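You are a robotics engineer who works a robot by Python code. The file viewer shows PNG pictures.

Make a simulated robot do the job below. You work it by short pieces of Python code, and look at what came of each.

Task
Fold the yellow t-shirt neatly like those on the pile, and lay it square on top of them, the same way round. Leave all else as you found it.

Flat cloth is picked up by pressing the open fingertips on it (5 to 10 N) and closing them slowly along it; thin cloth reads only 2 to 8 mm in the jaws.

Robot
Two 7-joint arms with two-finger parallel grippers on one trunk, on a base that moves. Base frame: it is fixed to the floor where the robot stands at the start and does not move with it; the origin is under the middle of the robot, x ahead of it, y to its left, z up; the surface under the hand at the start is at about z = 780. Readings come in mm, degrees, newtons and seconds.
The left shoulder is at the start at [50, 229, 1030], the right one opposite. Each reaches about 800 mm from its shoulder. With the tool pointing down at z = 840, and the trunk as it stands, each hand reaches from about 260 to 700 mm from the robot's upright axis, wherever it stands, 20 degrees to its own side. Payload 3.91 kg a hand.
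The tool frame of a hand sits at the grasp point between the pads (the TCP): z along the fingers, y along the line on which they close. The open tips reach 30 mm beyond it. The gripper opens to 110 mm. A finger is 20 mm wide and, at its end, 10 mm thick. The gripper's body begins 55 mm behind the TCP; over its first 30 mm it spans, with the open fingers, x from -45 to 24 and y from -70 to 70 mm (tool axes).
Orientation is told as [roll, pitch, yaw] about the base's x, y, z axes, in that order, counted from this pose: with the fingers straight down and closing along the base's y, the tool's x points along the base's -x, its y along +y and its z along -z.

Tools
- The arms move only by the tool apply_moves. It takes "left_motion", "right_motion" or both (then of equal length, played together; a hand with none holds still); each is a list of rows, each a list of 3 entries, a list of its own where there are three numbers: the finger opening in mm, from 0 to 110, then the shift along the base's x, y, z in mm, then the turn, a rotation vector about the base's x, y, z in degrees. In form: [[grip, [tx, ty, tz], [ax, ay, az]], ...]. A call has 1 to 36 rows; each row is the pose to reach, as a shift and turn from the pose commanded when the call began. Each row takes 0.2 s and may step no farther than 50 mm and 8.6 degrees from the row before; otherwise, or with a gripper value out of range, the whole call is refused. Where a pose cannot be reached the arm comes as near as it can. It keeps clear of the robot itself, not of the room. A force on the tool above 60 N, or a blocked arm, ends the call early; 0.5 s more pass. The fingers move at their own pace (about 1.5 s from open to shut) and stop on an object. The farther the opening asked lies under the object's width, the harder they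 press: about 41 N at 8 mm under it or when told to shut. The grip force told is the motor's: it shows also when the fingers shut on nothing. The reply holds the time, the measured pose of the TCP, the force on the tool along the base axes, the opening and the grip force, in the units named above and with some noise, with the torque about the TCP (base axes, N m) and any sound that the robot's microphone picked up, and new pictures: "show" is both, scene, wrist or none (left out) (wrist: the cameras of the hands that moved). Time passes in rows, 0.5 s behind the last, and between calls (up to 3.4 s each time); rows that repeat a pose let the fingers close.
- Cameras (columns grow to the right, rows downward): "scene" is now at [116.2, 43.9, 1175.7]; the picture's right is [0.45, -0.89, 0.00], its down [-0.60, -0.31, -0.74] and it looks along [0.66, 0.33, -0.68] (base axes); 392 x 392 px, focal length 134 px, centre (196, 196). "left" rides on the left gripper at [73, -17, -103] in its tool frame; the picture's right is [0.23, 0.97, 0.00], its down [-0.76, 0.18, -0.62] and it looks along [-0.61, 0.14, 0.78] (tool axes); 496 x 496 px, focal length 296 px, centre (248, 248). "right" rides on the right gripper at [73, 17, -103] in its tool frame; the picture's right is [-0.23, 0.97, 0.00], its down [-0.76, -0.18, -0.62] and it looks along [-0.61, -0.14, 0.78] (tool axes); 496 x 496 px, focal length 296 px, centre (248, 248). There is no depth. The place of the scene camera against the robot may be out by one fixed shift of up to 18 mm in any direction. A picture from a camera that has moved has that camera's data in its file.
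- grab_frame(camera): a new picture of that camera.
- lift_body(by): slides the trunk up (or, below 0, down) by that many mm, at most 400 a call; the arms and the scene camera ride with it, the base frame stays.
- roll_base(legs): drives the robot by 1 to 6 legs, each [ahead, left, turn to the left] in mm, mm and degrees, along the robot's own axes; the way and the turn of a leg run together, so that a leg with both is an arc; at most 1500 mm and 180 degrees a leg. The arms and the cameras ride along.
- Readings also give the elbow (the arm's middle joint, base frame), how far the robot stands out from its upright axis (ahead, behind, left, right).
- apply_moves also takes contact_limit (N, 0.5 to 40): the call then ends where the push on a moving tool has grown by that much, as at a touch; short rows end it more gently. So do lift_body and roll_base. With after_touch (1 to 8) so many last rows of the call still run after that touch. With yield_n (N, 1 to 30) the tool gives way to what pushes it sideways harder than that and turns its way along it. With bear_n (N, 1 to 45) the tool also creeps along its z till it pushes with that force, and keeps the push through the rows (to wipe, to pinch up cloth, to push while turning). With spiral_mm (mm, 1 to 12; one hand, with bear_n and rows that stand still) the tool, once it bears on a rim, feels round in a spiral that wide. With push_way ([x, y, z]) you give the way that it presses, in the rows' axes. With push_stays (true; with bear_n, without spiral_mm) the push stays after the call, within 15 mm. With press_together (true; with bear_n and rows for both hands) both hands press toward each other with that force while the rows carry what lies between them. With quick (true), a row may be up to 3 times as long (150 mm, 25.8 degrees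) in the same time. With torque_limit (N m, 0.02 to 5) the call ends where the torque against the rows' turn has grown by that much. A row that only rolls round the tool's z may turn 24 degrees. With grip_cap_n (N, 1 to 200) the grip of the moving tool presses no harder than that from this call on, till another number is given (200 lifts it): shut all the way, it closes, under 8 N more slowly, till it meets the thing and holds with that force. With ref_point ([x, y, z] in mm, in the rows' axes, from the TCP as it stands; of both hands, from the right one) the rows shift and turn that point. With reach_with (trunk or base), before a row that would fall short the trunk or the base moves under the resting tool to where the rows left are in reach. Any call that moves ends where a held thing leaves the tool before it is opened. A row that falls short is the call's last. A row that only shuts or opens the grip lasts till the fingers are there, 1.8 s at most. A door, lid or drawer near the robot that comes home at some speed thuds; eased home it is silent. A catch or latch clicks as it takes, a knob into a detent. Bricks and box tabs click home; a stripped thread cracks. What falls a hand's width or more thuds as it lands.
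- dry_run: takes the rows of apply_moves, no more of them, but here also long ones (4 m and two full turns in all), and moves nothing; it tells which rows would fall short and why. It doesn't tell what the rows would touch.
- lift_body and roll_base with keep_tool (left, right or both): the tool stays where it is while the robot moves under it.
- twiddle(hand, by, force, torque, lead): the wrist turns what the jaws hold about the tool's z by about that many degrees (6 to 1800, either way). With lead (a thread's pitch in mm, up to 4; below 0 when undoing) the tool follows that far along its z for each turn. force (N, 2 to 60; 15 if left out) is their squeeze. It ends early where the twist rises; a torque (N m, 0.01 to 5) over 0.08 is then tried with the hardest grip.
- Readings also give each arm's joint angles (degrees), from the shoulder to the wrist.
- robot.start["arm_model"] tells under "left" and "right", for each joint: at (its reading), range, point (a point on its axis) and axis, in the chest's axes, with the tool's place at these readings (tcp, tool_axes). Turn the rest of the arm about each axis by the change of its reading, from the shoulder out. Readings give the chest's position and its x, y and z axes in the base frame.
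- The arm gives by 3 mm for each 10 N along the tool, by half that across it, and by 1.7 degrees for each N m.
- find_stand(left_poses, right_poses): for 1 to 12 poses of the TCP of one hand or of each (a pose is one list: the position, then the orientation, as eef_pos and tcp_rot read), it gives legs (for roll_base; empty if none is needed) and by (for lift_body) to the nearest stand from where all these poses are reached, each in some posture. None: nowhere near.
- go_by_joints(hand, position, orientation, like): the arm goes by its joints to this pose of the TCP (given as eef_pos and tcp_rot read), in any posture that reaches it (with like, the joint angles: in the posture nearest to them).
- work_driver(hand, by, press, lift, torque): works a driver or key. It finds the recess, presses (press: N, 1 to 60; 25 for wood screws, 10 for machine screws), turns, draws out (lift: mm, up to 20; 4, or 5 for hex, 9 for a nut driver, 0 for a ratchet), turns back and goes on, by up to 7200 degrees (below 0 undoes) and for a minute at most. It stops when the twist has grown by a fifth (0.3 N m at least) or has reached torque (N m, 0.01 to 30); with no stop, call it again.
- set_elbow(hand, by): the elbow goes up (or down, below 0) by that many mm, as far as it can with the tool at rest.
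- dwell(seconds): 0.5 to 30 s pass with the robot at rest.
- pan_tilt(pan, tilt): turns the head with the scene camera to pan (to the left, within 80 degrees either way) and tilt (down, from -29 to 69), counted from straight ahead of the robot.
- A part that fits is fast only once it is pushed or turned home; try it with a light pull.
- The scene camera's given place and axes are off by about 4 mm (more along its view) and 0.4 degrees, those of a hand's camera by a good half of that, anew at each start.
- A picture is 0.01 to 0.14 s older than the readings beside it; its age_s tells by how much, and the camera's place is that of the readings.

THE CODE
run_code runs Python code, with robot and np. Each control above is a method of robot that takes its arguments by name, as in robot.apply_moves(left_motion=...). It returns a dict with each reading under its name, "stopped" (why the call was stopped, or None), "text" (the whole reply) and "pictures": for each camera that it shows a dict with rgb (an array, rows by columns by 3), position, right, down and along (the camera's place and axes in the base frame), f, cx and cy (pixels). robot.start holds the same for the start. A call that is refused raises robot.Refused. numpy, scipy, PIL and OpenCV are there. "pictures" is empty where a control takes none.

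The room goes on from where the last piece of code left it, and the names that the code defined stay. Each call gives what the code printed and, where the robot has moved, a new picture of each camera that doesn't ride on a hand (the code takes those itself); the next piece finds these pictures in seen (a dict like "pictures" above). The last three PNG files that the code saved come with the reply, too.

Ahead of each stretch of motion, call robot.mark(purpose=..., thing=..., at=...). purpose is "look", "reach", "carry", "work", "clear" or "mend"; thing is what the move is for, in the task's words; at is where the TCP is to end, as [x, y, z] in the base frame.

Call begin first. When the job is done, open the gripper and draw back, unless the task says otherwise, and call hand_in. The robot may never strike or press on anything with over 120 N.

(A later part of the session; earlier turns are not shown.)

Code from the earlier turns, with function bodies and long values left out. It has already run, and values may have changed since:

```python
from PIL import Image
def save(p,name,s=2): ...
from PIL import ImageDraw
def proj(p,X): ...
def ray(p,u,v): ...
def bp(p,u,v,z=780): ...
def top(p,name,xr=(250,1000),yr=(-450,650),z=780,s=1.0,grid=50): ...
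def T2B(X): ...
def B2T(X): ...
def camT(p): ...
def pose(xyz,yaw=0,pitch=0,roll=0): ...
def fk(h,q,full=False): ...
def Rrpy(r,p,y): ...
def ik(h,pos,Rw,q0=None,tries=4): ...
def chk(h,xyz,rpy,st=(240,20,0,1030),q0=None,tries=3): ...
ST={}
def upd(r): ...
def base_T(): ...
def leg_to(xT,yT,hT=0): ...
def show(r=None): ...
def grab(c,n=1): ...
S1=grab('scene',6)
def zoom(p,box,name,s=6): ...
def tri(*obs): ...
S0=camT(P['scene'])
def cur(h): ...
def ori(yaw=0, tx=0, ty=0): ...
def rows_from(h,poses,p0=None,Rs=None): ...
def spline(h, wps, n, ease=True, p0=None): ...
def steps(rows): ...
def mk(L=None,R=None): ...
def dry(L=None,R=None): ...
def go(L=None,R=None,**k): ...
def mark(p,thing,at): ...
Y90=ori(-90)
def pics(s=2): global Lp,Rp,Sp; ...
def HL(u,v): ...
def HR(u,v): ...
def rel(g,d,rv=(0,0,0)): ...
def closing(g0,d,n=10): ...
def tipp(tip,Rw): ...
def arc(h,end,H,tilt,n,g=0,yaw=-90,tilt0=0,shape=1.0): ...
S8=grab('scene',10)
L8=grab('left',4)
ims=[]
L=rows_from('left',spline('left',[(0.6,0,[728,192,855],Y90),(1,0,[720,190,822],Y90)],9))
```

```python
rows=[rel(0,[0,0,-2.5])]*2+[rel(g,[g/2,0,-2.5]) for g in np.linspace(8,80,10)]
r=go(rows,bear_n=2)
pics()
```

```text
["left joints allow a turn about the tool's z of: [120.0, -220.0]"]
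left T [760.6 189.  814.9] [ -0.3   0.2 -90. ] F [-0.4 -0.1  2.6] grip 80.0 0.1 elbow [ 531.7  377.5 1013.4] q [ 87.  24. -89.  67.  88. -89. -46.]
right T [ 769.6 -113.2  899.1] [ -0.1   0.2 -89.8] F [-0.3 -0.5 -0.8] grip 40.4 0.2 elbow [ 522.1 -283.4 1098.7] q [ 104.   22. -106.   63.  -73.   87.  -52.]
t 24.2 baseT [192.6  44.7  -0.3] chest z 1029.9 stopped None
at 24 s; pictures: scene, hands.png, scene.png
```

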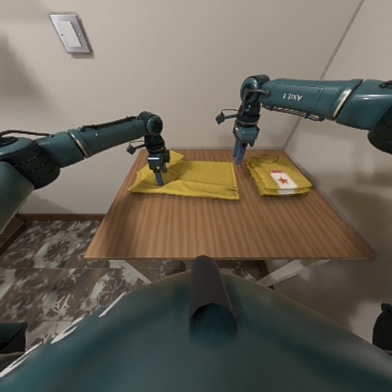

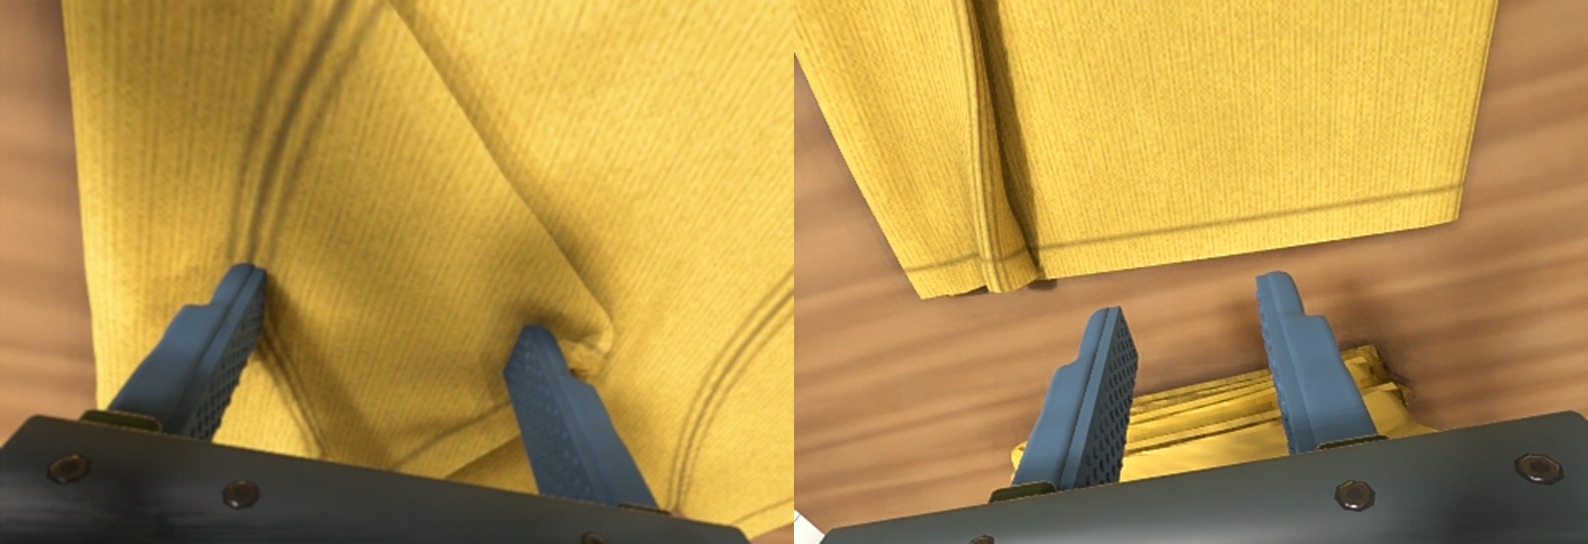

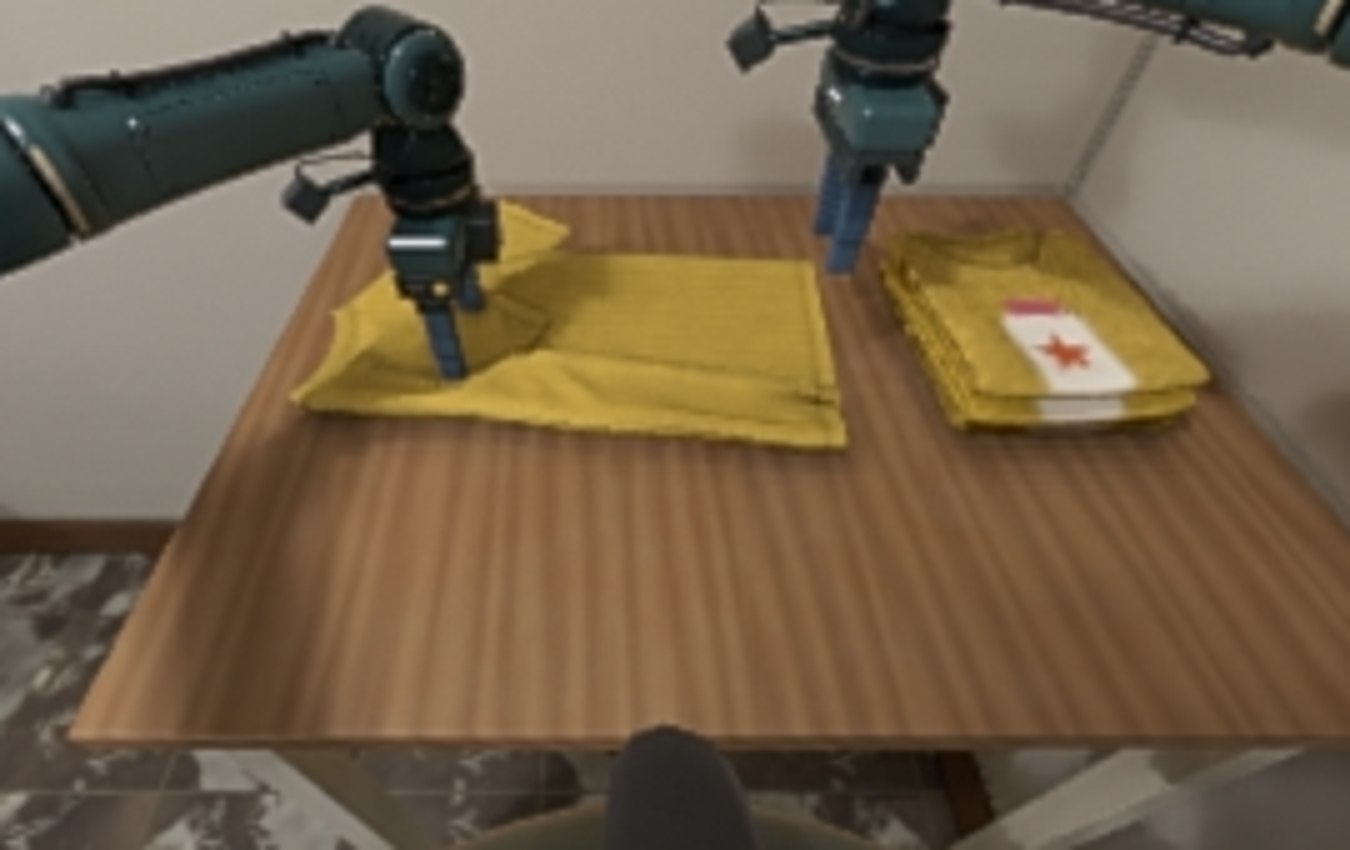

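```python
top(Sp,'top.png',xr=(500,1050),yr=(-250,380),s=1.8,z=785)
print('hem',[bp(*HR(u,v),783) for u,v in [(1457,219),(1495,0),(1045,278),(920,298),(795,55)]])
print('fold',[bp(*HL(u,v),787) for u,v in [(65,0),(85,250),(97,410)]])
print('sleeve',[bp(*HL(u,v),788) for u,v in [(385,0),(610,320),(450,478)]])
zoom(Lp,(280,150,420,300),'a.png',6)
```

```text
hem [array([ 888.6, -133.4,  783. ]), array([892.8, -56. , 783. ]), array([ 694.1, -118.5,  783. ]), array([ 627.7, -114.6,  783. ]), array([638.7, -14.3, 783. ])]
fold [array([671.9, 249.5, 787. ]), array([666.7, 192. , 787. ]), array([660.6, 129.1, 787. ])]
sleeve [array([738.5, 265.1, 788. ]), array([822.8, 206.5, 788. ]), array([796. , 125.4, 788. ])]
at 24 s; pictures: top.png, a.png
```

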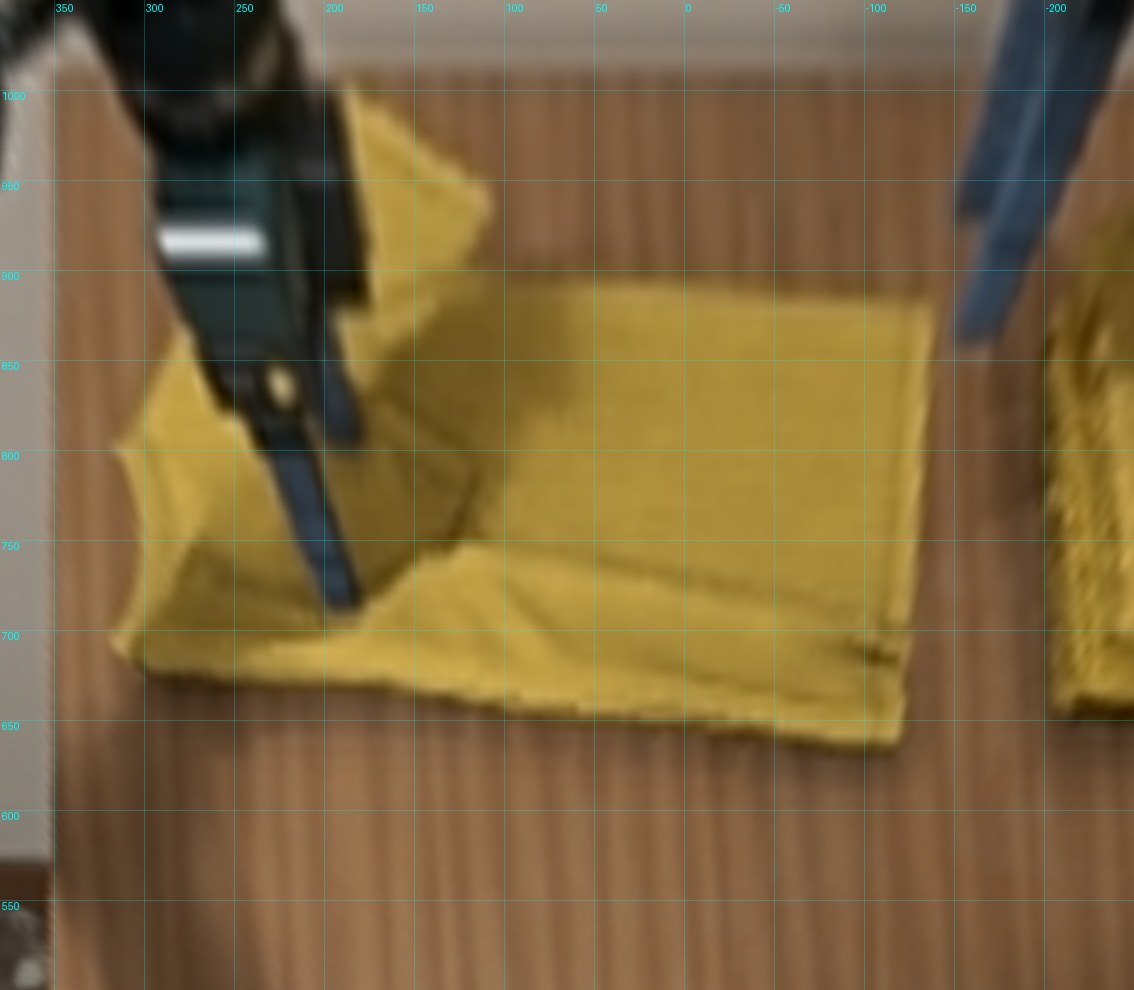

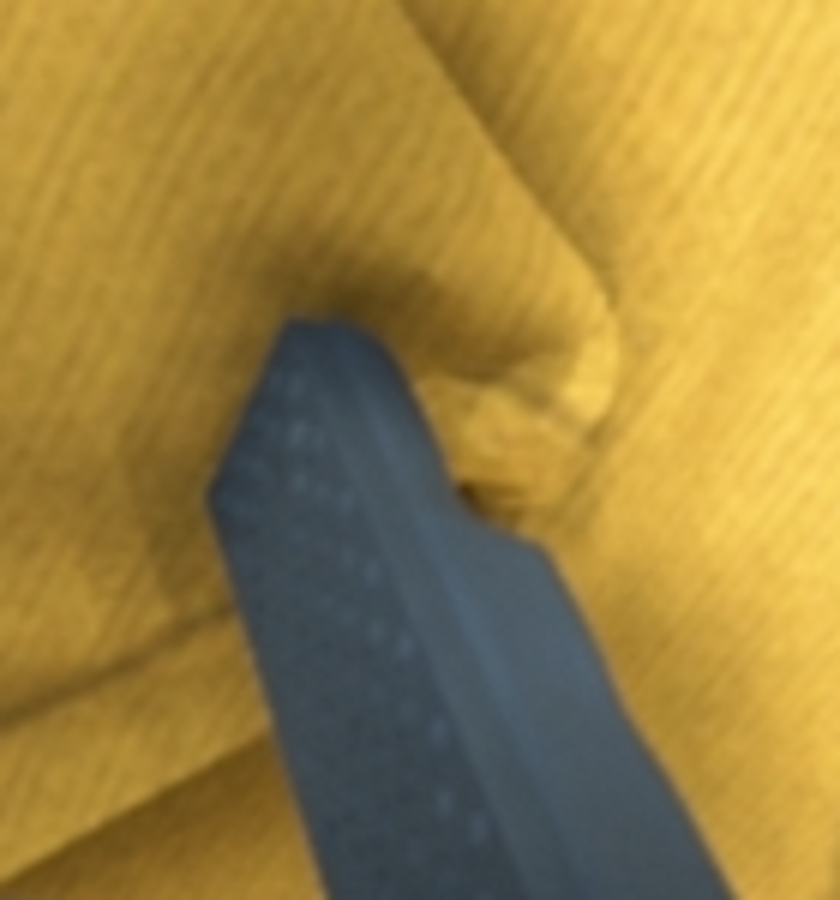

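```python
R=rows_from('right',spline('right',[(0.65,20,[675,-88,855],ori(-93)),(1,20,[664,-85,819],ori(-95))],9))
dry(None,R)
mark('reach','yellow t-shirt (hem end)',[664,-85,815])
r=go(None,R)
def rigid(h,g,piv,d,ang,n,dz=0):
    c,_=cur(h); out=[]
    for k in range(1,n+1):
        s=k/n; s=0.4*s+0.6*(0.5-0.5*np.cos(np.pi*s))
        p=np.array(piv)+Rrpy(0,0,ang*s)@(c-piv)+np.array(d)*s
        out.append(rel(g,p-c+[0,0,dz],[0,0,ang*s]))
    return out
piv=cur('right')[0]
L=[rel(80,[0,0,-0.5])]*3+rigid('left',80,piv,[-110,0,0],5,14,-0.5)
R=[rel(20,[0,0,-4])]*3+rigid('right',20,piv,[-110,0,0],5,14,-4)
dry(L,R)
mark('work','yellow t-shirt (slide it within reach)',[554,-85,815])
r=go(L,R,bear_n=4); pics()
top(Sp,'top.png',xr=(420,970),yr=(-250,380),s=1.8,z=785)
```

```text
[(np.float64(23.4), np.float64(0.7))] every row is in reach
["right joints allow a turn about the tool's z of: [210.0, -140.0]"]
left T [760.4 188.9 815.2] [ -0.3   0.2 -90. ] F [-1.3  0.   1.7] grip 80.0 0.1 elbow [ 531.7  377.5 1013.4] q [ 87.  24. -89.  67.  88. -89. -46.]
right T [664.3 -84.5 819.1] [ -0.1   0.  -94.8] F [1.5 0.5 0.8] grip 20.2 0.1 elbow [ 506.8 -330.  1084.7] q [ 103.   31. -111.   96.  -80.   75.  -24.]
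t 26.4 baseT [192.6  44.7  -0.3] chest z 1029.9 stopped None
[(np.float64(12.8), np.float64(0.5)), (np.float64(10.5), np.float64(0.5))] every row is in reach
["left joints allow a turn about the tool's z of: [150.0, -190.0]", "right joints allow a turn about the tool's z of: [180.0, -160.0]"]
left T [626.1 197.4 814.6] [  0.2  -0.3 -84.9] F [1.7 0.4 4.9] grip 79.7 0.2 elbow [ 483.7  463.  1005.5] q [ 84.  41. -88. 107.  85. -89. -19.]
right T [556.6 -84.4 814.9] [  0.3   0.3 -89.8] F [ 2.1 -0.5  4. ] grip 20.3 0.6 elbow [ 481.  -367.  1088.2] q [ 105.   39. -112.  122.  -87.   73.  -10.]
t 30.4 baseT [192.6  44.7  -0.3] chest z 1029.9 stopped None
at 30 s; pictures: scene, hands.png, scene.png, top.png
```

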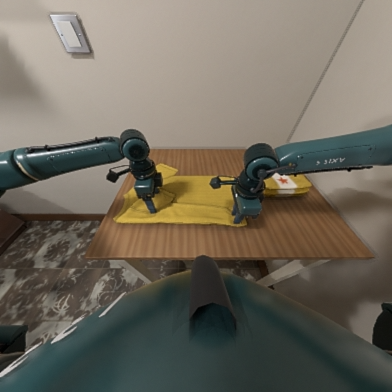

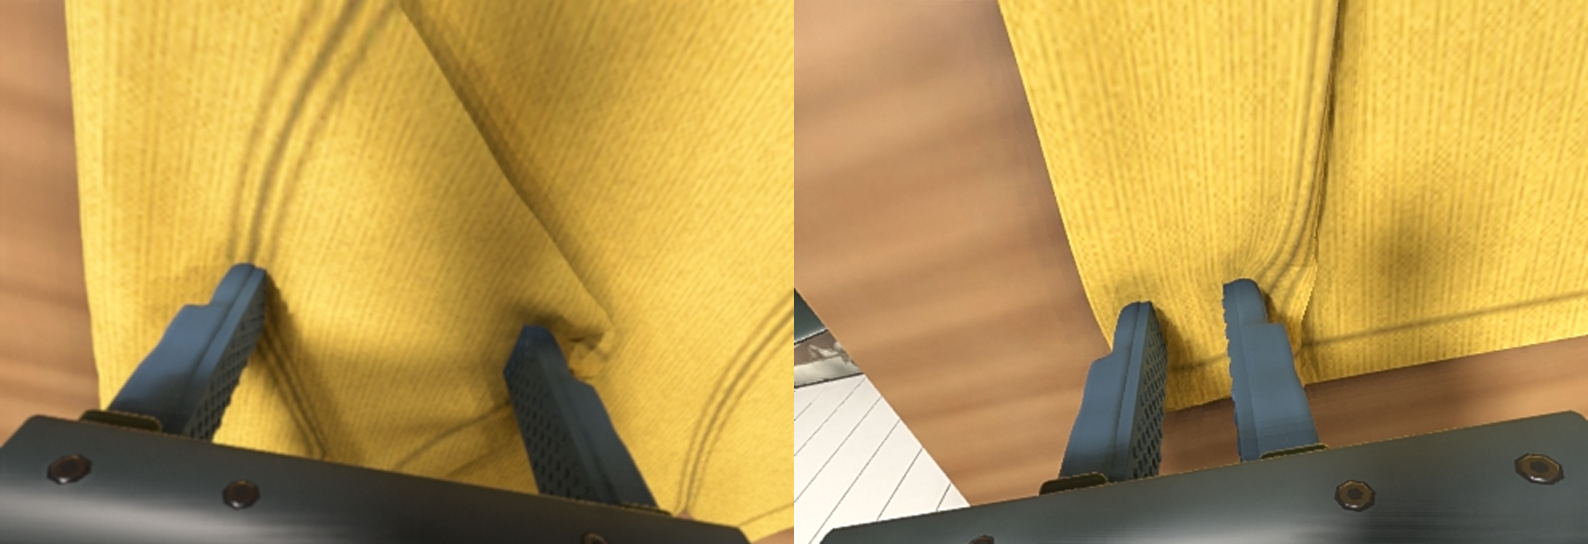

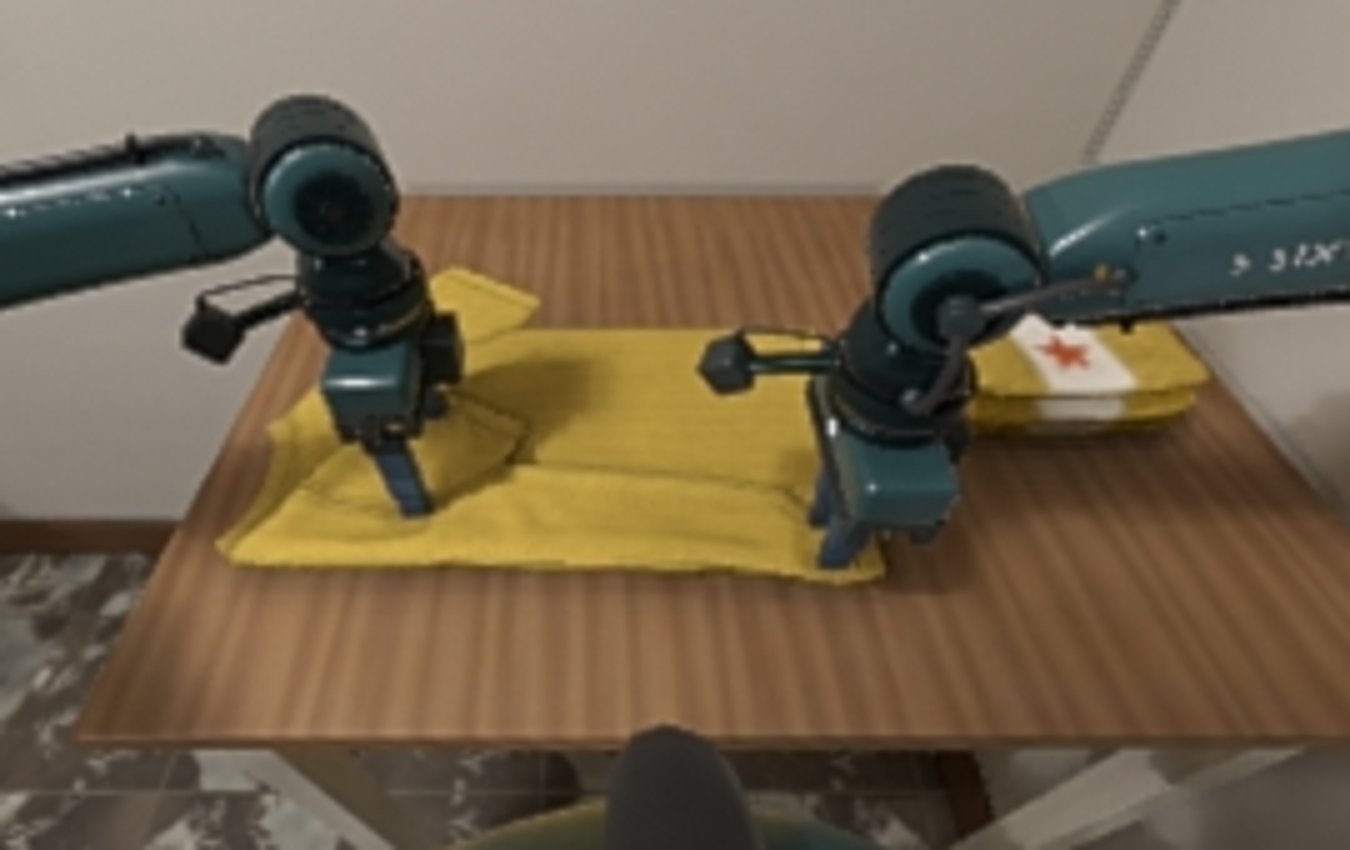

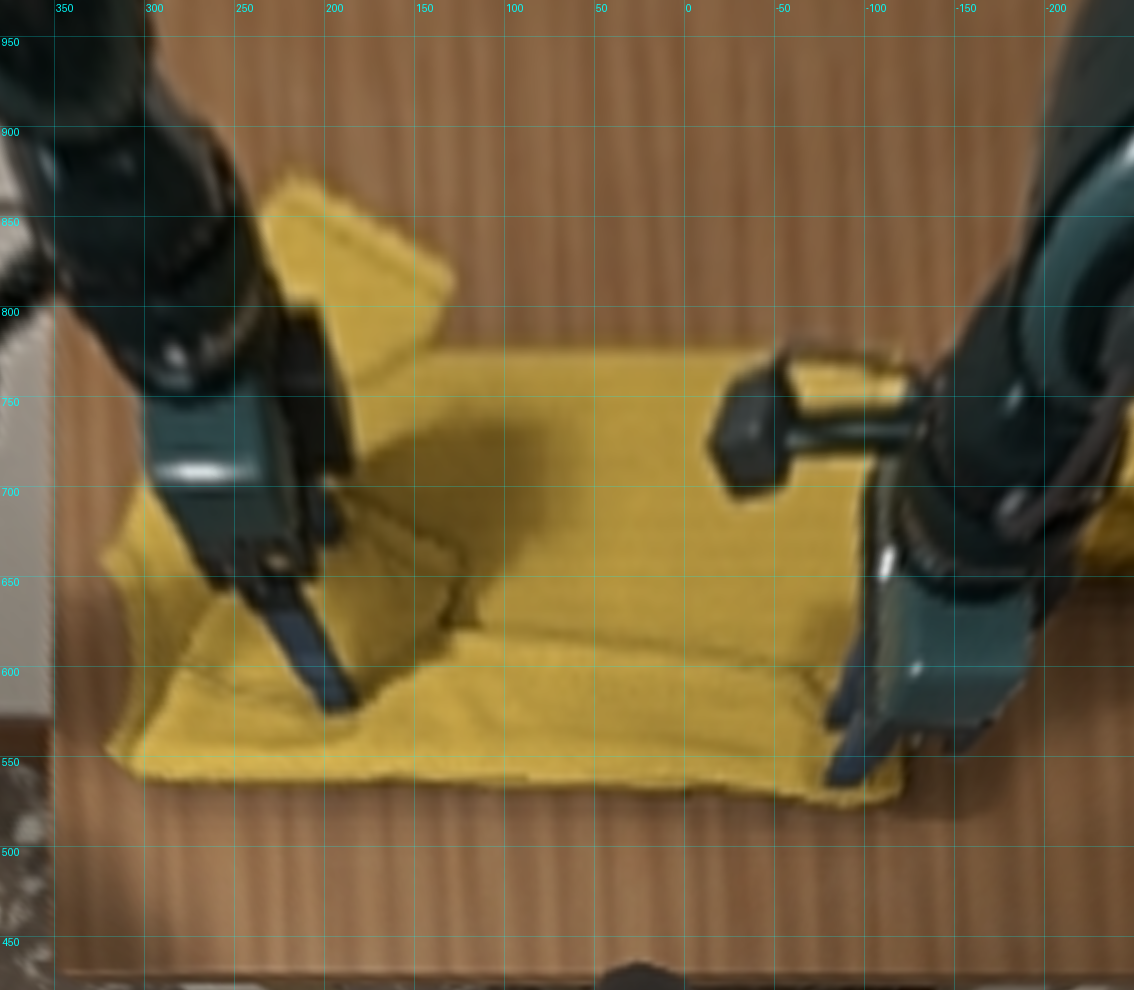

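```python
print(ST['stands out'])
for x in (835,842,850,860):
    L=rows_from('left',[(32,[700,200,860],Y90),(32,[x,205,822],Y90),(32,[x,205,808],Y90)])
    R=rows_from('right',[(32,[650,-100,860],Y90),(32,[762,-105,822],Y90),(32,[762,-105,808],Y90)])
    print(x); dry(L,R)
for sp in (0,8,15):
  for xl,xr in((680,555),(690,545)):
    L=rows_from('left',[(32,[xl,100,900],ori(-45,0,sp)),(32,[xl,-100,812],ori(0,0,sp)),(32,[xl,90,1000],ori(0,0,sp)),(32,[xl,285,835],ori(0,-20,sp))])
    R=rows_from('right',[(32,[xr,-100,900],ori(-45,0,-sp)),(32,[xr,-100,812],ori(0,0,-sp)),(32,[xr,90,1000],ori(0,0,-sp)),(32,[xr,285,835],ori(0,-20,-sp))])
    print(sp,xl,xr); dry(L,R)
```

```text
[496.0, 295.0, 478.0, 477.0]
835
[(np.float64(140.3), np.float64(5.1)), (np.float64(118.4), np.float64(0.5))] every row is in reach
842
[(np.float64(147.1), np.float64(5.1)), (np.float64(118.4), np.float64(0.5))] every row is in reach
850
[(np.float64(154.8), np.float64(5.1)), (np.float64(118.4), np.float64(0.5))] left hand would fall short: row 2, 3 (row 2: the arm is stretched; short by 3.0 mm and 0.0 degrees; no clear posture reaches the last pose from here; it does with the base 100.0 mm ahead and 0.0 to the left; it does with the tool turned by [4.0, -15.0, 0.0] degrees about the base axes; with reach_with the robot looks for a place from which the rows are in reach)
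860
[(np.float64(164.5), np.float64(5.1)), (np.float64(118.4), np.float64(0.5))] left hand would fall short: row 2, 3 (row 2: the arm is stretched; short by 15.0 mm and 0.0 degrees; no clear posture reaches the last pose from here; it does with the base 100.0 mm ahead and 0.0 to the left; it does with the tool turned by [7.0, -29.0, 0.0] degrees about the base axes; with reach_with the robot looks for a place from which the rows are in reach)
0 680 555
[(np.float64(267.3), np.float64(45.0)), (np.float64(267.3), np.float64(45.0))] right hand would fall short: row 4 (row 4: joint 2 at its end (1 is at the shoulder); short by 93.0 mm and 8.0 degrees; no clear posture reaches the last pose from here; it does with the base 141.0 mm ahead and 141.0 to the left; with reach_with the robot looks for a place from which the rows are in reach)
0 690 545
[(np.float64(267.3), np.float64(45.0)), (np.float64(267.3), np.float64(45.0))] right hand would fall short: row 4 (row 4: joint 2 at its end (1 is at the shoulder); short by 92.0 mm and 8.0 degrees; no clear posture reaches the last pose from here; it does with the base 141.0 mm ahead and 141.0 to the left; with reach_with the robot looks for a place from which the rows are in reach)
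8 680 555
[(np.float64(267.3), np.float64(45.0)), (np.float64(267.3), np.float64(45.5))] right hand would fall short: row 4 (row 4: joint 2 at its end (1 is at the shoulder); short by 91.0 mm and 7.0 degrees; no clear posture reaches the last pose from here; it does with the base 0.0 mm ahead and 100.0 to the left and the trunk moved by 150.0; with reach_with the robot looks for a place from which the rows are in reach)
8 690 545
[(np.float64(267.3), np.float64(45.0)), (np.float64(267.3), np.float64(45.5))] left hand would fall short: row 2 (row 2: joint 2 at its end (1 is at the shoulder); short by 9.0 mm and 2.0 degrees; another posture of the arm reaches the last pose; with reach_with the robot looks for a place from which the rows are in reach)
right hand would fall short: row 4 (row 4: joint 2 at its end (1 is at the shoulder); short by 90.0 mm and 8.0 degrees; no clear posture reaches the last pose from here; it does with the base 0.0 mm ahead and 100.0 to the left; it does with the tool turned by [29.0, 7.0, 4.0] degrees about the base axes; with reach_with the robot looks for a place from which the rows are in reach)
15 680 555
[(np.float64(267.3), np.float64(45.0)), (np.float64(267.3), np.float64(47.1))] left hand would fall short: row 2 (row 2: joint 2 at its end (1 is at the shoulder); short by 22.0 mm and 4.0 degrees; another posture of the arm reaches the last pose; with reach_with the robot looks for a place from which the rows are in reach)
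right hand would fall short: row 4 (row 4: joint 2 at its end (1 is at the shoulder); short by 91.0 mm and 7.0 degrees; no clear posture reaches the last pose from here; it does with the base 0.0 mm ahead and 100.0 to the left; it does with the tool turned by [28.0, 7.0, 8.0] degrees about the base axes; with reach_with the robot looks for a place from which the rows are in reach)
15 690 545
[(np.float64(267.3), np.float64(45.0)), (np.float64(267.3), np.float64(47.1))] left hand would fall short: row 2 (row 2: joint 2 at its end (1 is at the shoulder); short by 32.0 mm and 7.0 degrees; another posture of the arm reaches the last pose; with reach_with the robot looks for a place from which the rows are in reach)
right hand would fall short: row 4 (row 4: joint 2 at its end (1 is at the shoulder); short by 91.0 mm and 7.0 degrees; no clear posture reaches the last pose from here; it does with the base 0.0 mm ahead and 100.0 to the left; it does with the tool turned by [28.0, 7.0, 8.0] degrees about the base axes; with reach_with the robot looks for a place from which the rows are in reach)
at 30 s; pictures: scene
```

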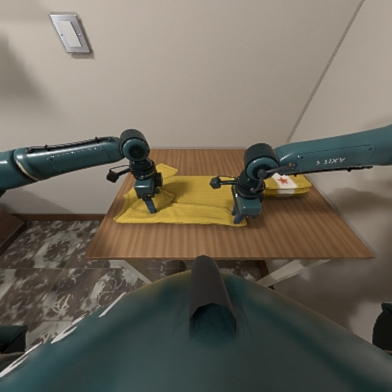

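```python
cl,_=cur('left'); cr,_=cur('right')
L=rows_from('left',spline('left',[(0.2,79,cl+[4,0,22],None),(0.6,40,[760,203,862],Y90),(1,32,[837,205,824],Y90)],14))
R=rows_from('right',spline('right',[(0.2,20,cr+[4,0,22],None),(0.6,32,[690,-100,858],Y90),(1,32,[762,-105,823],Y90)],14))
dry(L,R)
mark('reach','yellow t-shirt (far sleeve and hem corner)',[837,205,824])
r=go(L,R); pics()
top(Sp,'top.png',xr=(420,970),yr=(-250,380),s=1.8,z=785)
```

```text
[(np.float64(38.9), np.float64(1.6)), (np.float64(38.9), np.float64(0.1))] every row is in reach
["left joints allow a turn about the tool's z of: [100.0, -240.0]", "right joints allow a turn about the tool's z of: [230.0, -120.0]"]
left T [837.1 204.7 821. ] [ -0.2   0.  -90.1] F [ 1.  -0.5  0. ] grip 31.5 0.0 elbow [ 548.6  292.6 1016.9] q [ 87.   7. -86.  28.  86. -89. -70.]
right T [ 761.2 -104.9  821.1] [ -0.2  -0.6 -89.9] F [ 0.1 -0.3  0.2] grip 31.8 0.0 elbow [ 528.4 -288.5 1063.6] q [  97.   23. -108.   67.  -78.   80.  -48.]
t 33.7 baseT [192.5  44.7  -0.3] chest z 1030.7 stopped None
at 34 s; pictures: scene, hands.png, scene.png, top.png
```

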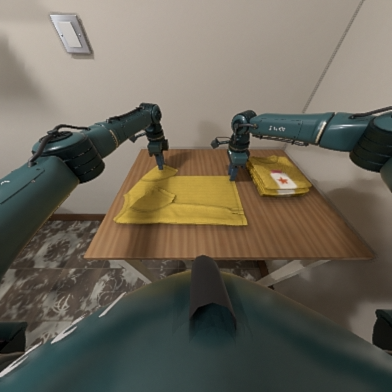

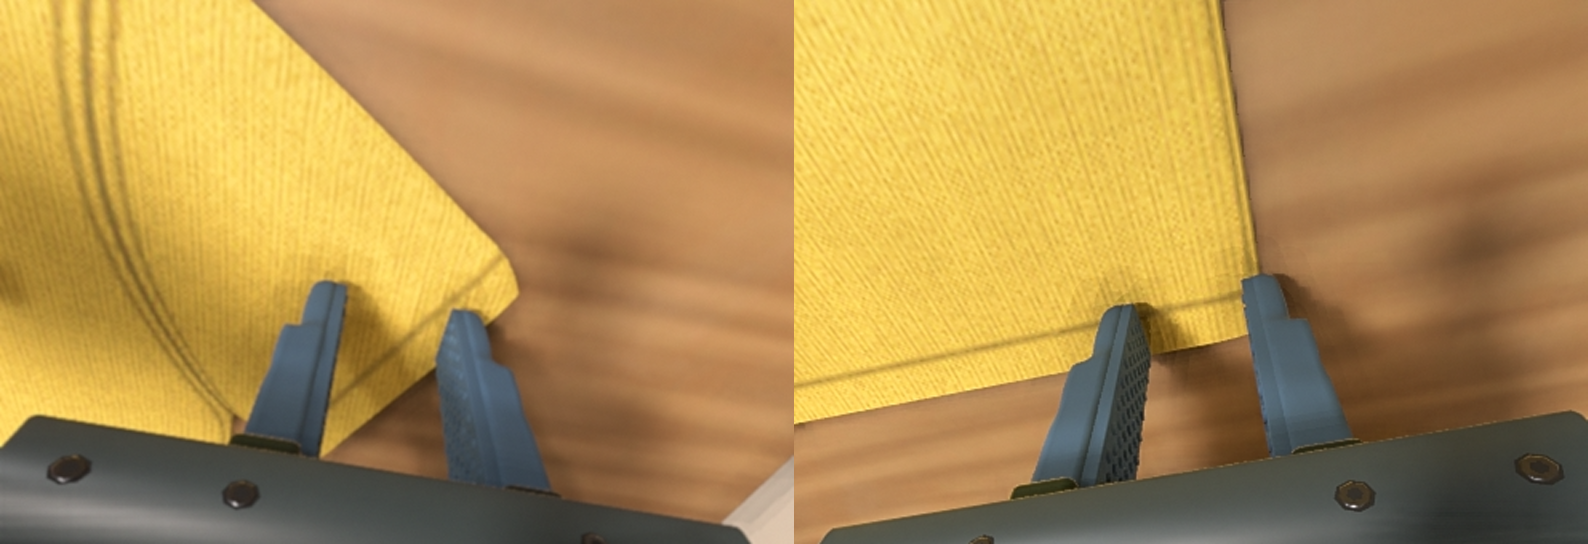

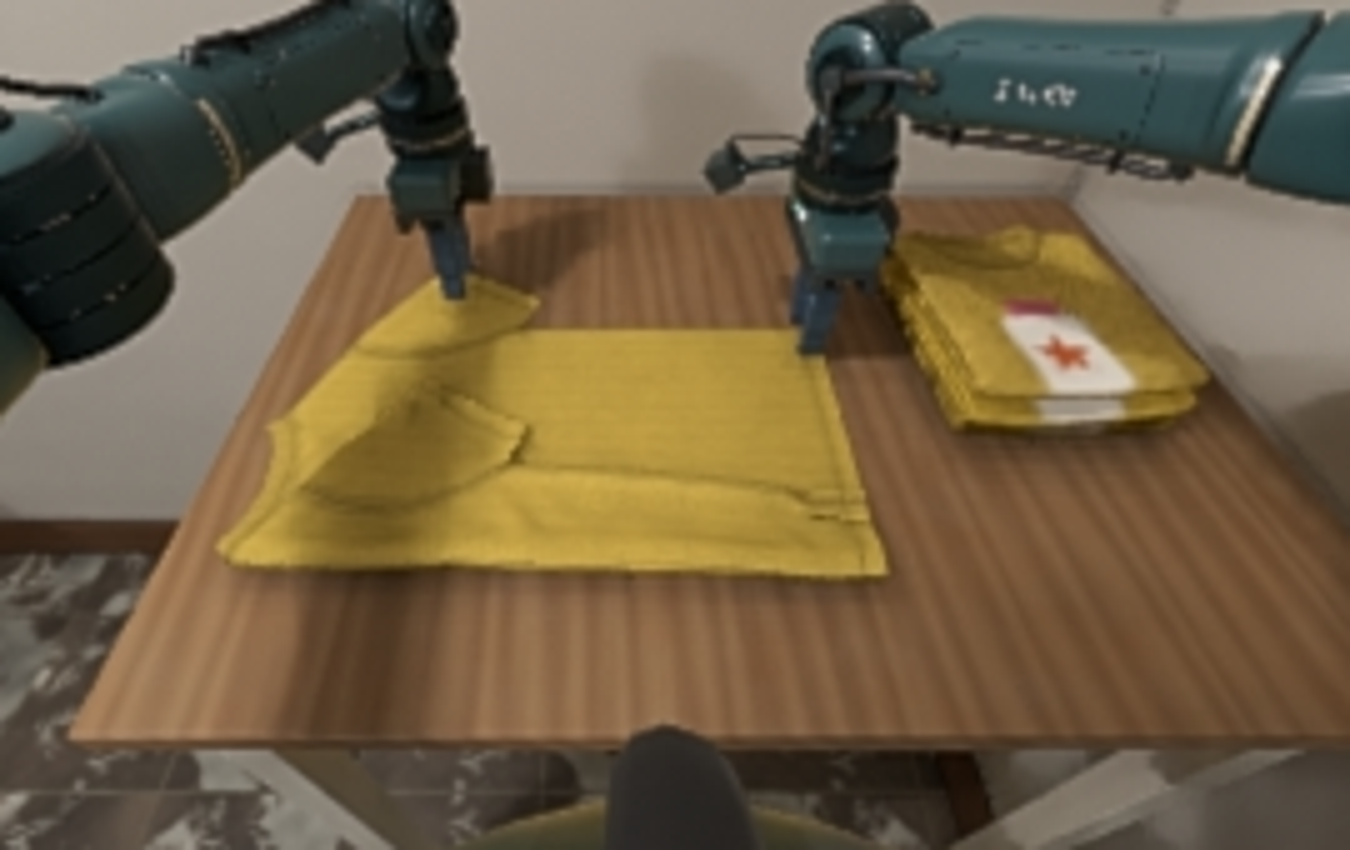

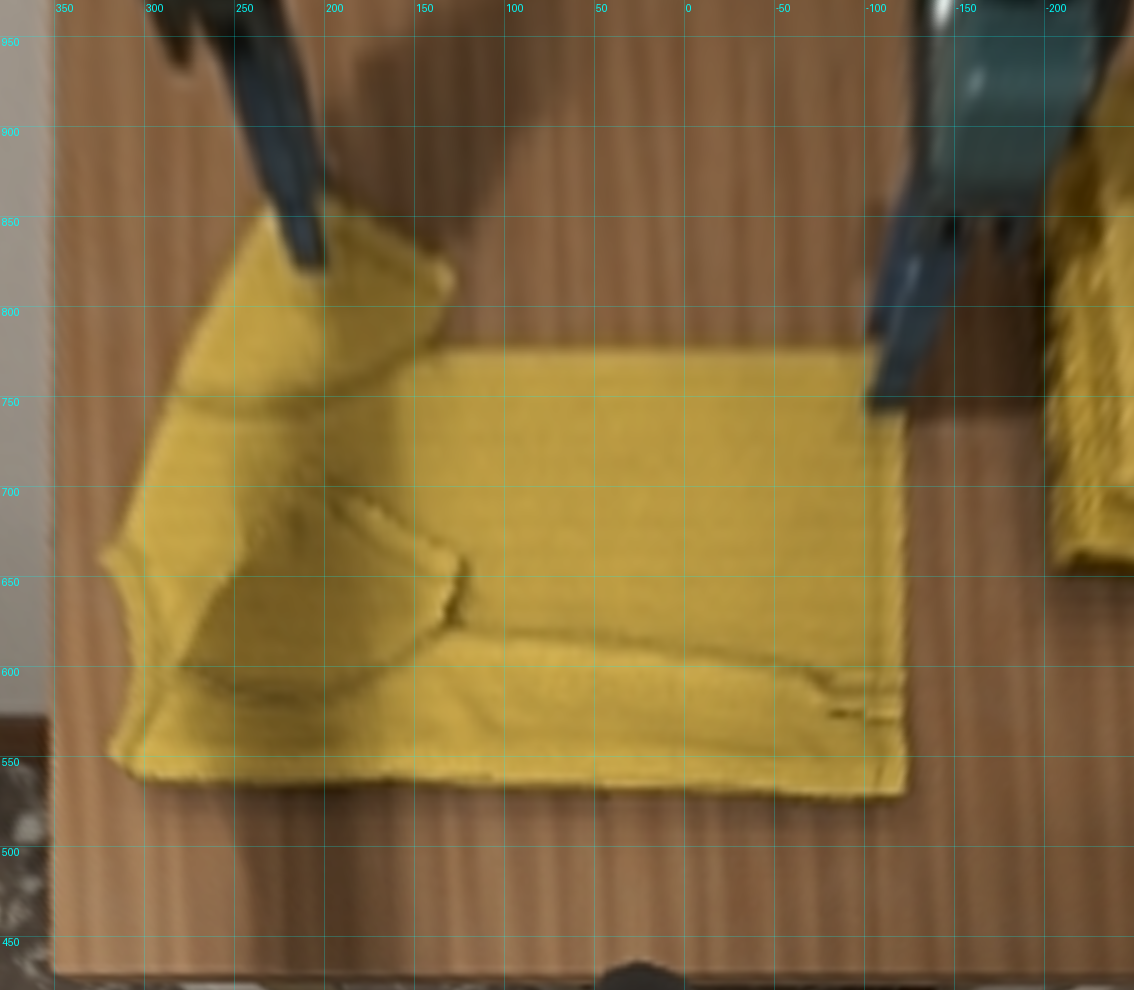

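```python
print('sleeve',[bp(*HL(u,v),784) for u,v in [(518,295),(508,257),(436,368),(325,455),(252,0)]])
print('hem',[bp(*HR(u,v),783) for u,v in [(1222,0),(1258,272),(1247,336),(1070,373),(795,424)]])
```

```text
sleeve [array([873.8, 217.6, 784. ]), array([865.9, 228.9, 784. ]), array([855.8, 183.5, 784. ]), array([822.5, 129.5, 784. ]), array([786.2, 273. , 784. ])]
hem [array([785.6, -30. , 783. ]), array([784.4, -97.3, 783. ]), array([ 777.4, -119.8,  783. ]), array([ 711.5, -120.8,  783. ]), array([ 594.3, -119.5,  783. ])]
at 34 s; pictures: none, as the robot has not moved
```

```python
mark('work','yellow t-shirt (pinch the far sleeve and hem corner)',[829,201,812])
L=[rel(32,[4,-3,-4])]+[rel(32,[4,-3,-8])]*5
R=[rel(32,[3.5,-1,-4])]+[rel(32,[3.5,-1,-8])]*5
r=go(L,R,bear_n=7)
c0={h:cur(h)[0] for h in('left','right')}
if min(ST['left_force'][2],ST['right_force'][2])>4:
    r=go(closing(32,[-13,0,0],8),closing(32,[-13,0,0],8),bear_n=7)
pics()
top(Sp,'top.png',xr=(420,970),yr=(-250,380),s=1.8,z=785)
```

```text
["left joints allow a turn about the tool's z of: [100.0, -240.0]", "right joints allow a turn about the tool's z of: [230.0, -120.0]"]
left T [839.7 201.8 812.3] [  0.1   0.  -90.1] F [-0.9  0.4  7.7] grip 31.4 0.2 elbow [ 548.6  277.8 1013.7] q [ 86.   4. -86.  22.  85. -88. -72.]
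right T [ 764.  -106.6  812.2] [ -0.2  -0.6 -89.9] F [-0.  -0.4  7. ] grip 31.8 0.2 elbow [ 530.1 -285.3 1059. ] q [  96.   22. -108.   65.  -78.   79.  -49.]
t 35.1 baseT [192.6  44.7  -0.3] chest z 1031.5 stopped None
["left joints allow a turn about the tool's z of: [100.0, -240.0]", "right joints allow a turn about the tool's z of: [220.0, -120.0]"]
left T [828.8 202.2 812.6] [ -0.2   0.2 -90.3] F [-1.1 -0.6  7. ] grip 3.5 15.3 elbow [ 547.3  306.  1011.1] q [ 86.  10. -86.  34.  85. -89. -66.]
right T [ 753.  -106.6  811.3] [  0.2  -0.2 -90.2] F [1.3 0.9 6.4] grip 4.5 26.1 elbow [ 526.6 -296.1 1059.6] q [  97.   24. -108.   70.  -79.   78.  -46.]
t 37.1 baseT [192.6  44.7  -0.3] chest z 1031.6 stopped None
at 37 s; pictures: scene, hands.png, scene.png, top.png
```

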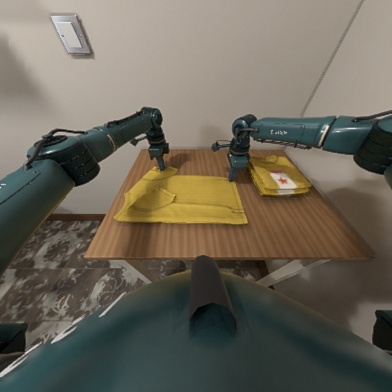

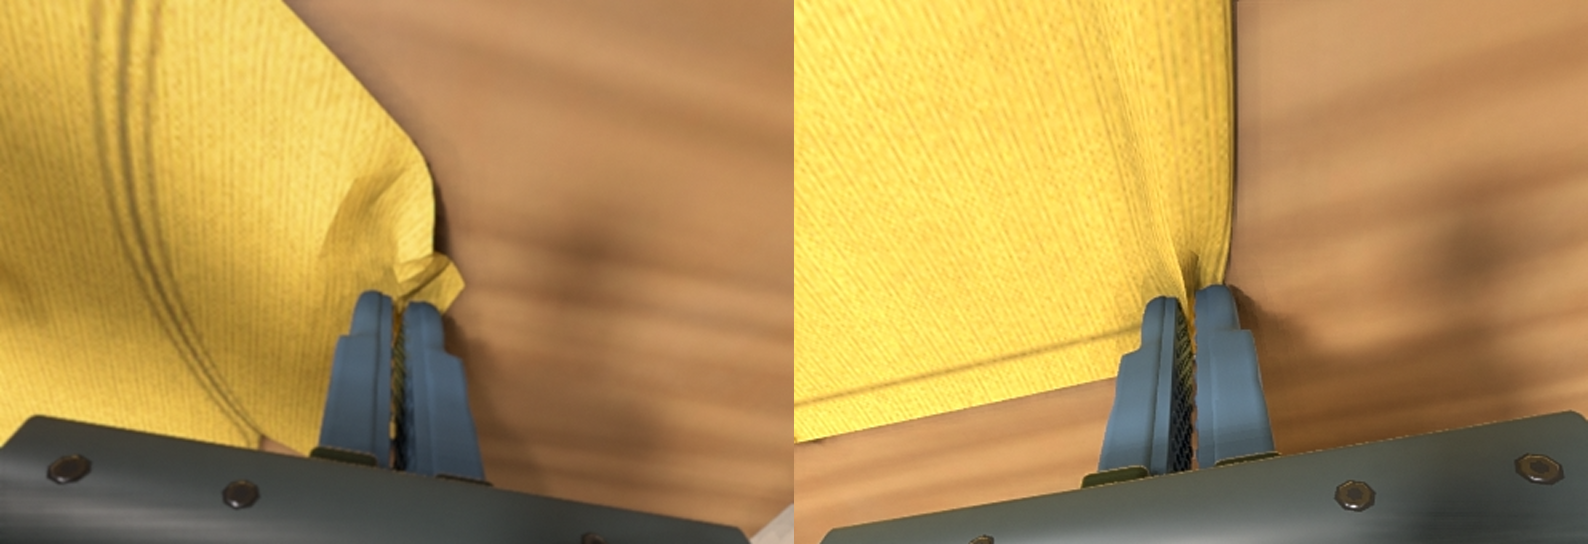

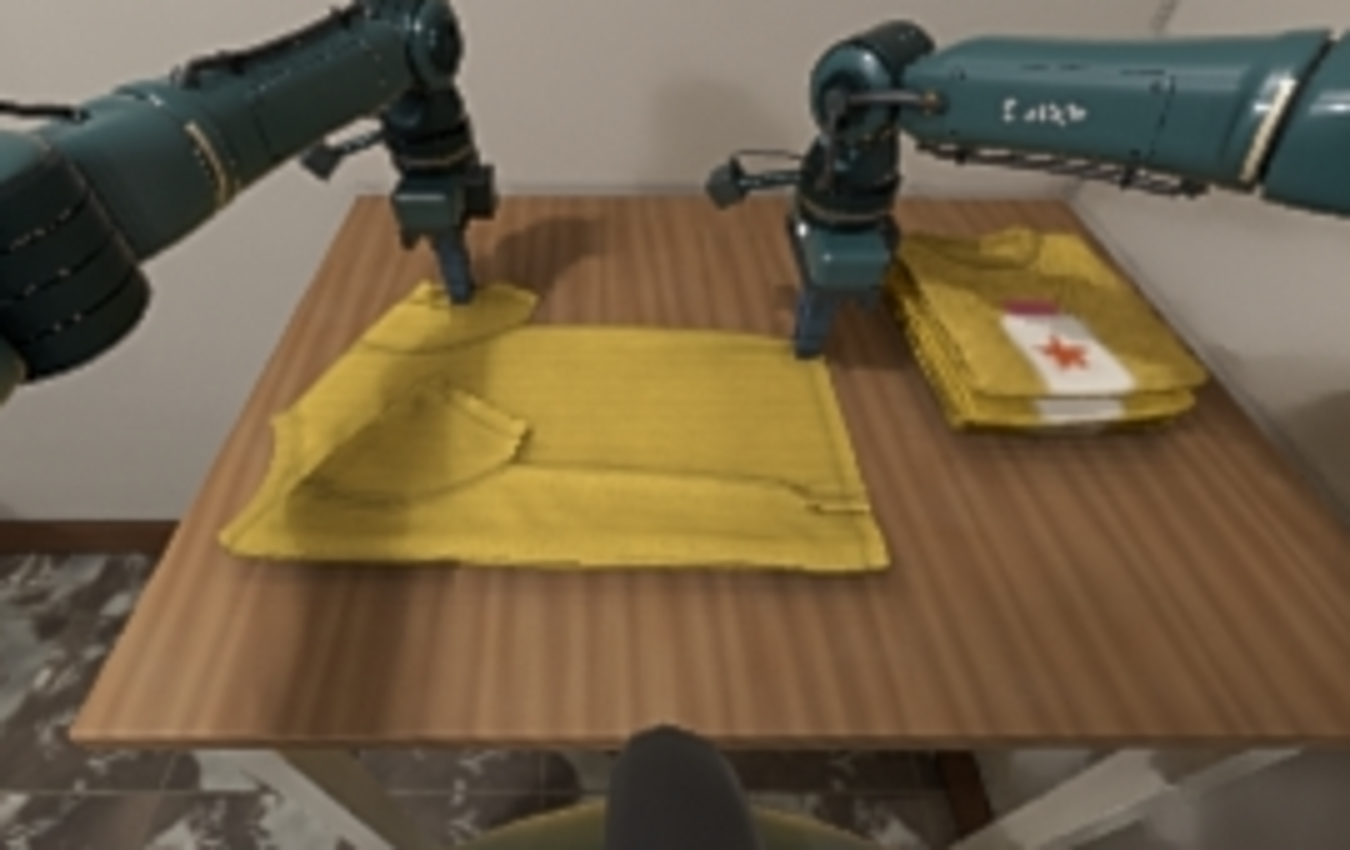

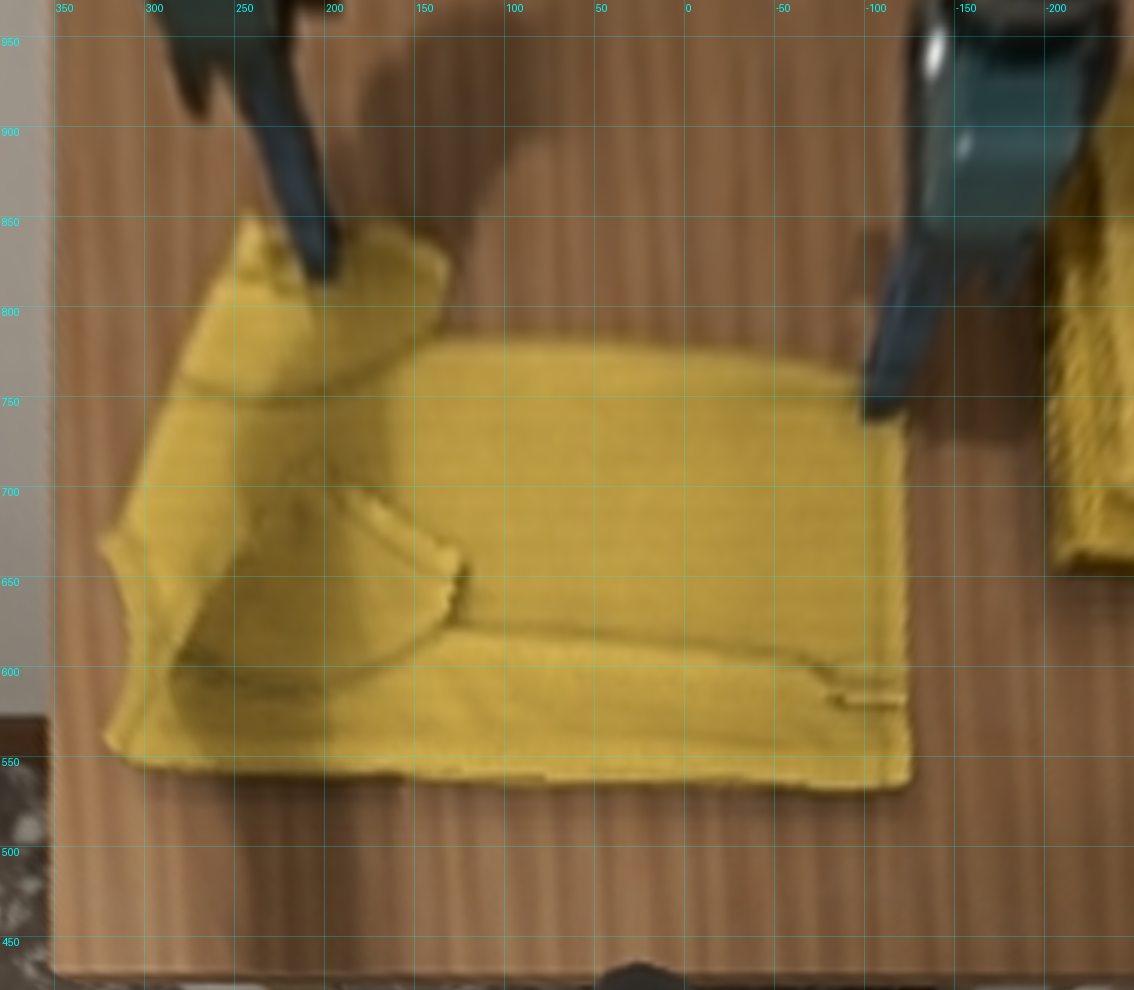

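```python
def hdir(p,u,v):
    d=ray(p,u,v); return d[1]/d[0]
for p,pts in((S0,[(1175,10),(1000,305)]),(S1,[(1088,0),(917,320)])):
    print(p['position'],[ (round(hdir(p,u/3,v/3),4), round(p['position'][1]+hdir(p,u/3,v/3)*(1035-p['position'][0]),1)) for u,v in pts])
print('baseboard top/bottom back',[bp(S1,200/3,v/3,z) for v,z in((661,0),(642,80))])
print('table right edge',bp(S1,1122/3,771/3),bp(S1,853/3,449/3))
def track(h,poses,st=None):
    st=st or (*base_T(),ST['chest position'][2]); q=np.array(ST[h+'_joint angles']); out=[]
    for g,p,Rw in poses:
        Rb=Rrpy(0,0,st[2]); pos=Rb.T@(np.array(p,float)-[st[0],st[1],st[3]])
        e,q=ik(h,pos,Rb.T@Rw,q,1); out.append((round(e,1),(Rb@fk(h,q,True)[2][3]+[st[0],st[1],st[3]]).round(0),q.round(0)))
    return out
PL=arc('left',[612,202,807],88,-40,16); PR=arc('right',[668,-107,802],34,-35,16)
L=rows_from('left',PL,p0=cur('left')[0]-[0,0,2]); R=rows_from('right',PR,p0=cur('right')[0]-[0,0,2])
dry(L,R); print(track('right',PR)[-1],track('left',PL)[-1])
```

```text
[ 123.5   13.6 1175.7] [(np.float64(-0.5343), np.float64(-473.4)), (np.float64(-0.5277), np.float64(-467.4))]
[ 309.4   45.1 1167. ] [(np.float64(-0.713), np.float64(-472.2)), (np.float64(-0.7071), np.float64(-468.0))]
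baseboard top/bottom back [array([1036.5, 1347.8,    0. ]), array([1058.3, 1304.6,   80. ])]
table right edge [ 430.7 -446.4  780. ] [1011.2 -457.4  780. ]
[(np.float64(27.8), np.float64(3.1)), (np.float64(11.9), np.float64(2.7))] every row is in reach
(np.float64(0.0), array([ 475., -384., 1078.]), array([ 103.,   43., -115.,  126., -128.,   69.,    3.])) (np.float64(0.0), array([451., 502., 994.]), array([ 80.,  51., -94., 140.,  37., -88.,   2.]))
at 38 s; pictures: scene
```

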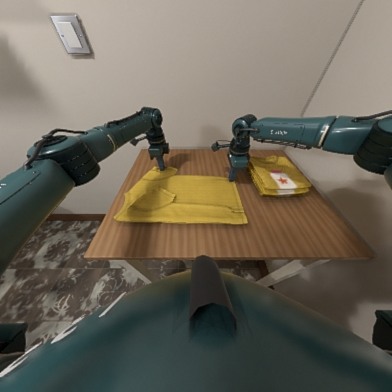

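```python
PL=arc('left',[616,202,808],86,-38,16); PR=arc('right',[670,-107,802],34,-28,16)
L=rows_from('left',PL,p0=cur('left')[0]-[0,0,2]); R=rows_from('right',PR,p0=cur('right')[0]-[0,0,2])
mark('work','yellow t-shirt (fold the far side in)',PL[-1][1])
r=go(L,R); pics()
top(Sp,'top.png',xr=(420,970),yr=(-250,380),s=1.8,z=788)
```

```text
["left joints allow a turn about the tool's z of: [200.0, -250.0]", "right joints allow a turn about the tool's z of: [190.0, -180.0]"]
left T [597.6 201.6 829.9] [ 37.7  -0.  -89.7] F [-0.4  0.4 -1.5] grip 3.0 13.0 elbow [450.2 502.2 996.6] q [ 81.  51. -93. 138.  41. -87.   0.]
right T [ 654.6 -107.1  828.1] [ 27.7  -0.1 -90.2] F [ 0.1 -0.7 -0.5] grip 4.4 26.3 elbow [ 473.4 -376.4 1086.1] q [ 105.   42. -114.  120. -116.   68.   -4.]
t 41.9 baseT [192.6  44.7  -0.3] chest z 1030.0 stopped None
at 42 s; pictures: scene, hands.png, scene.png, top.png
```

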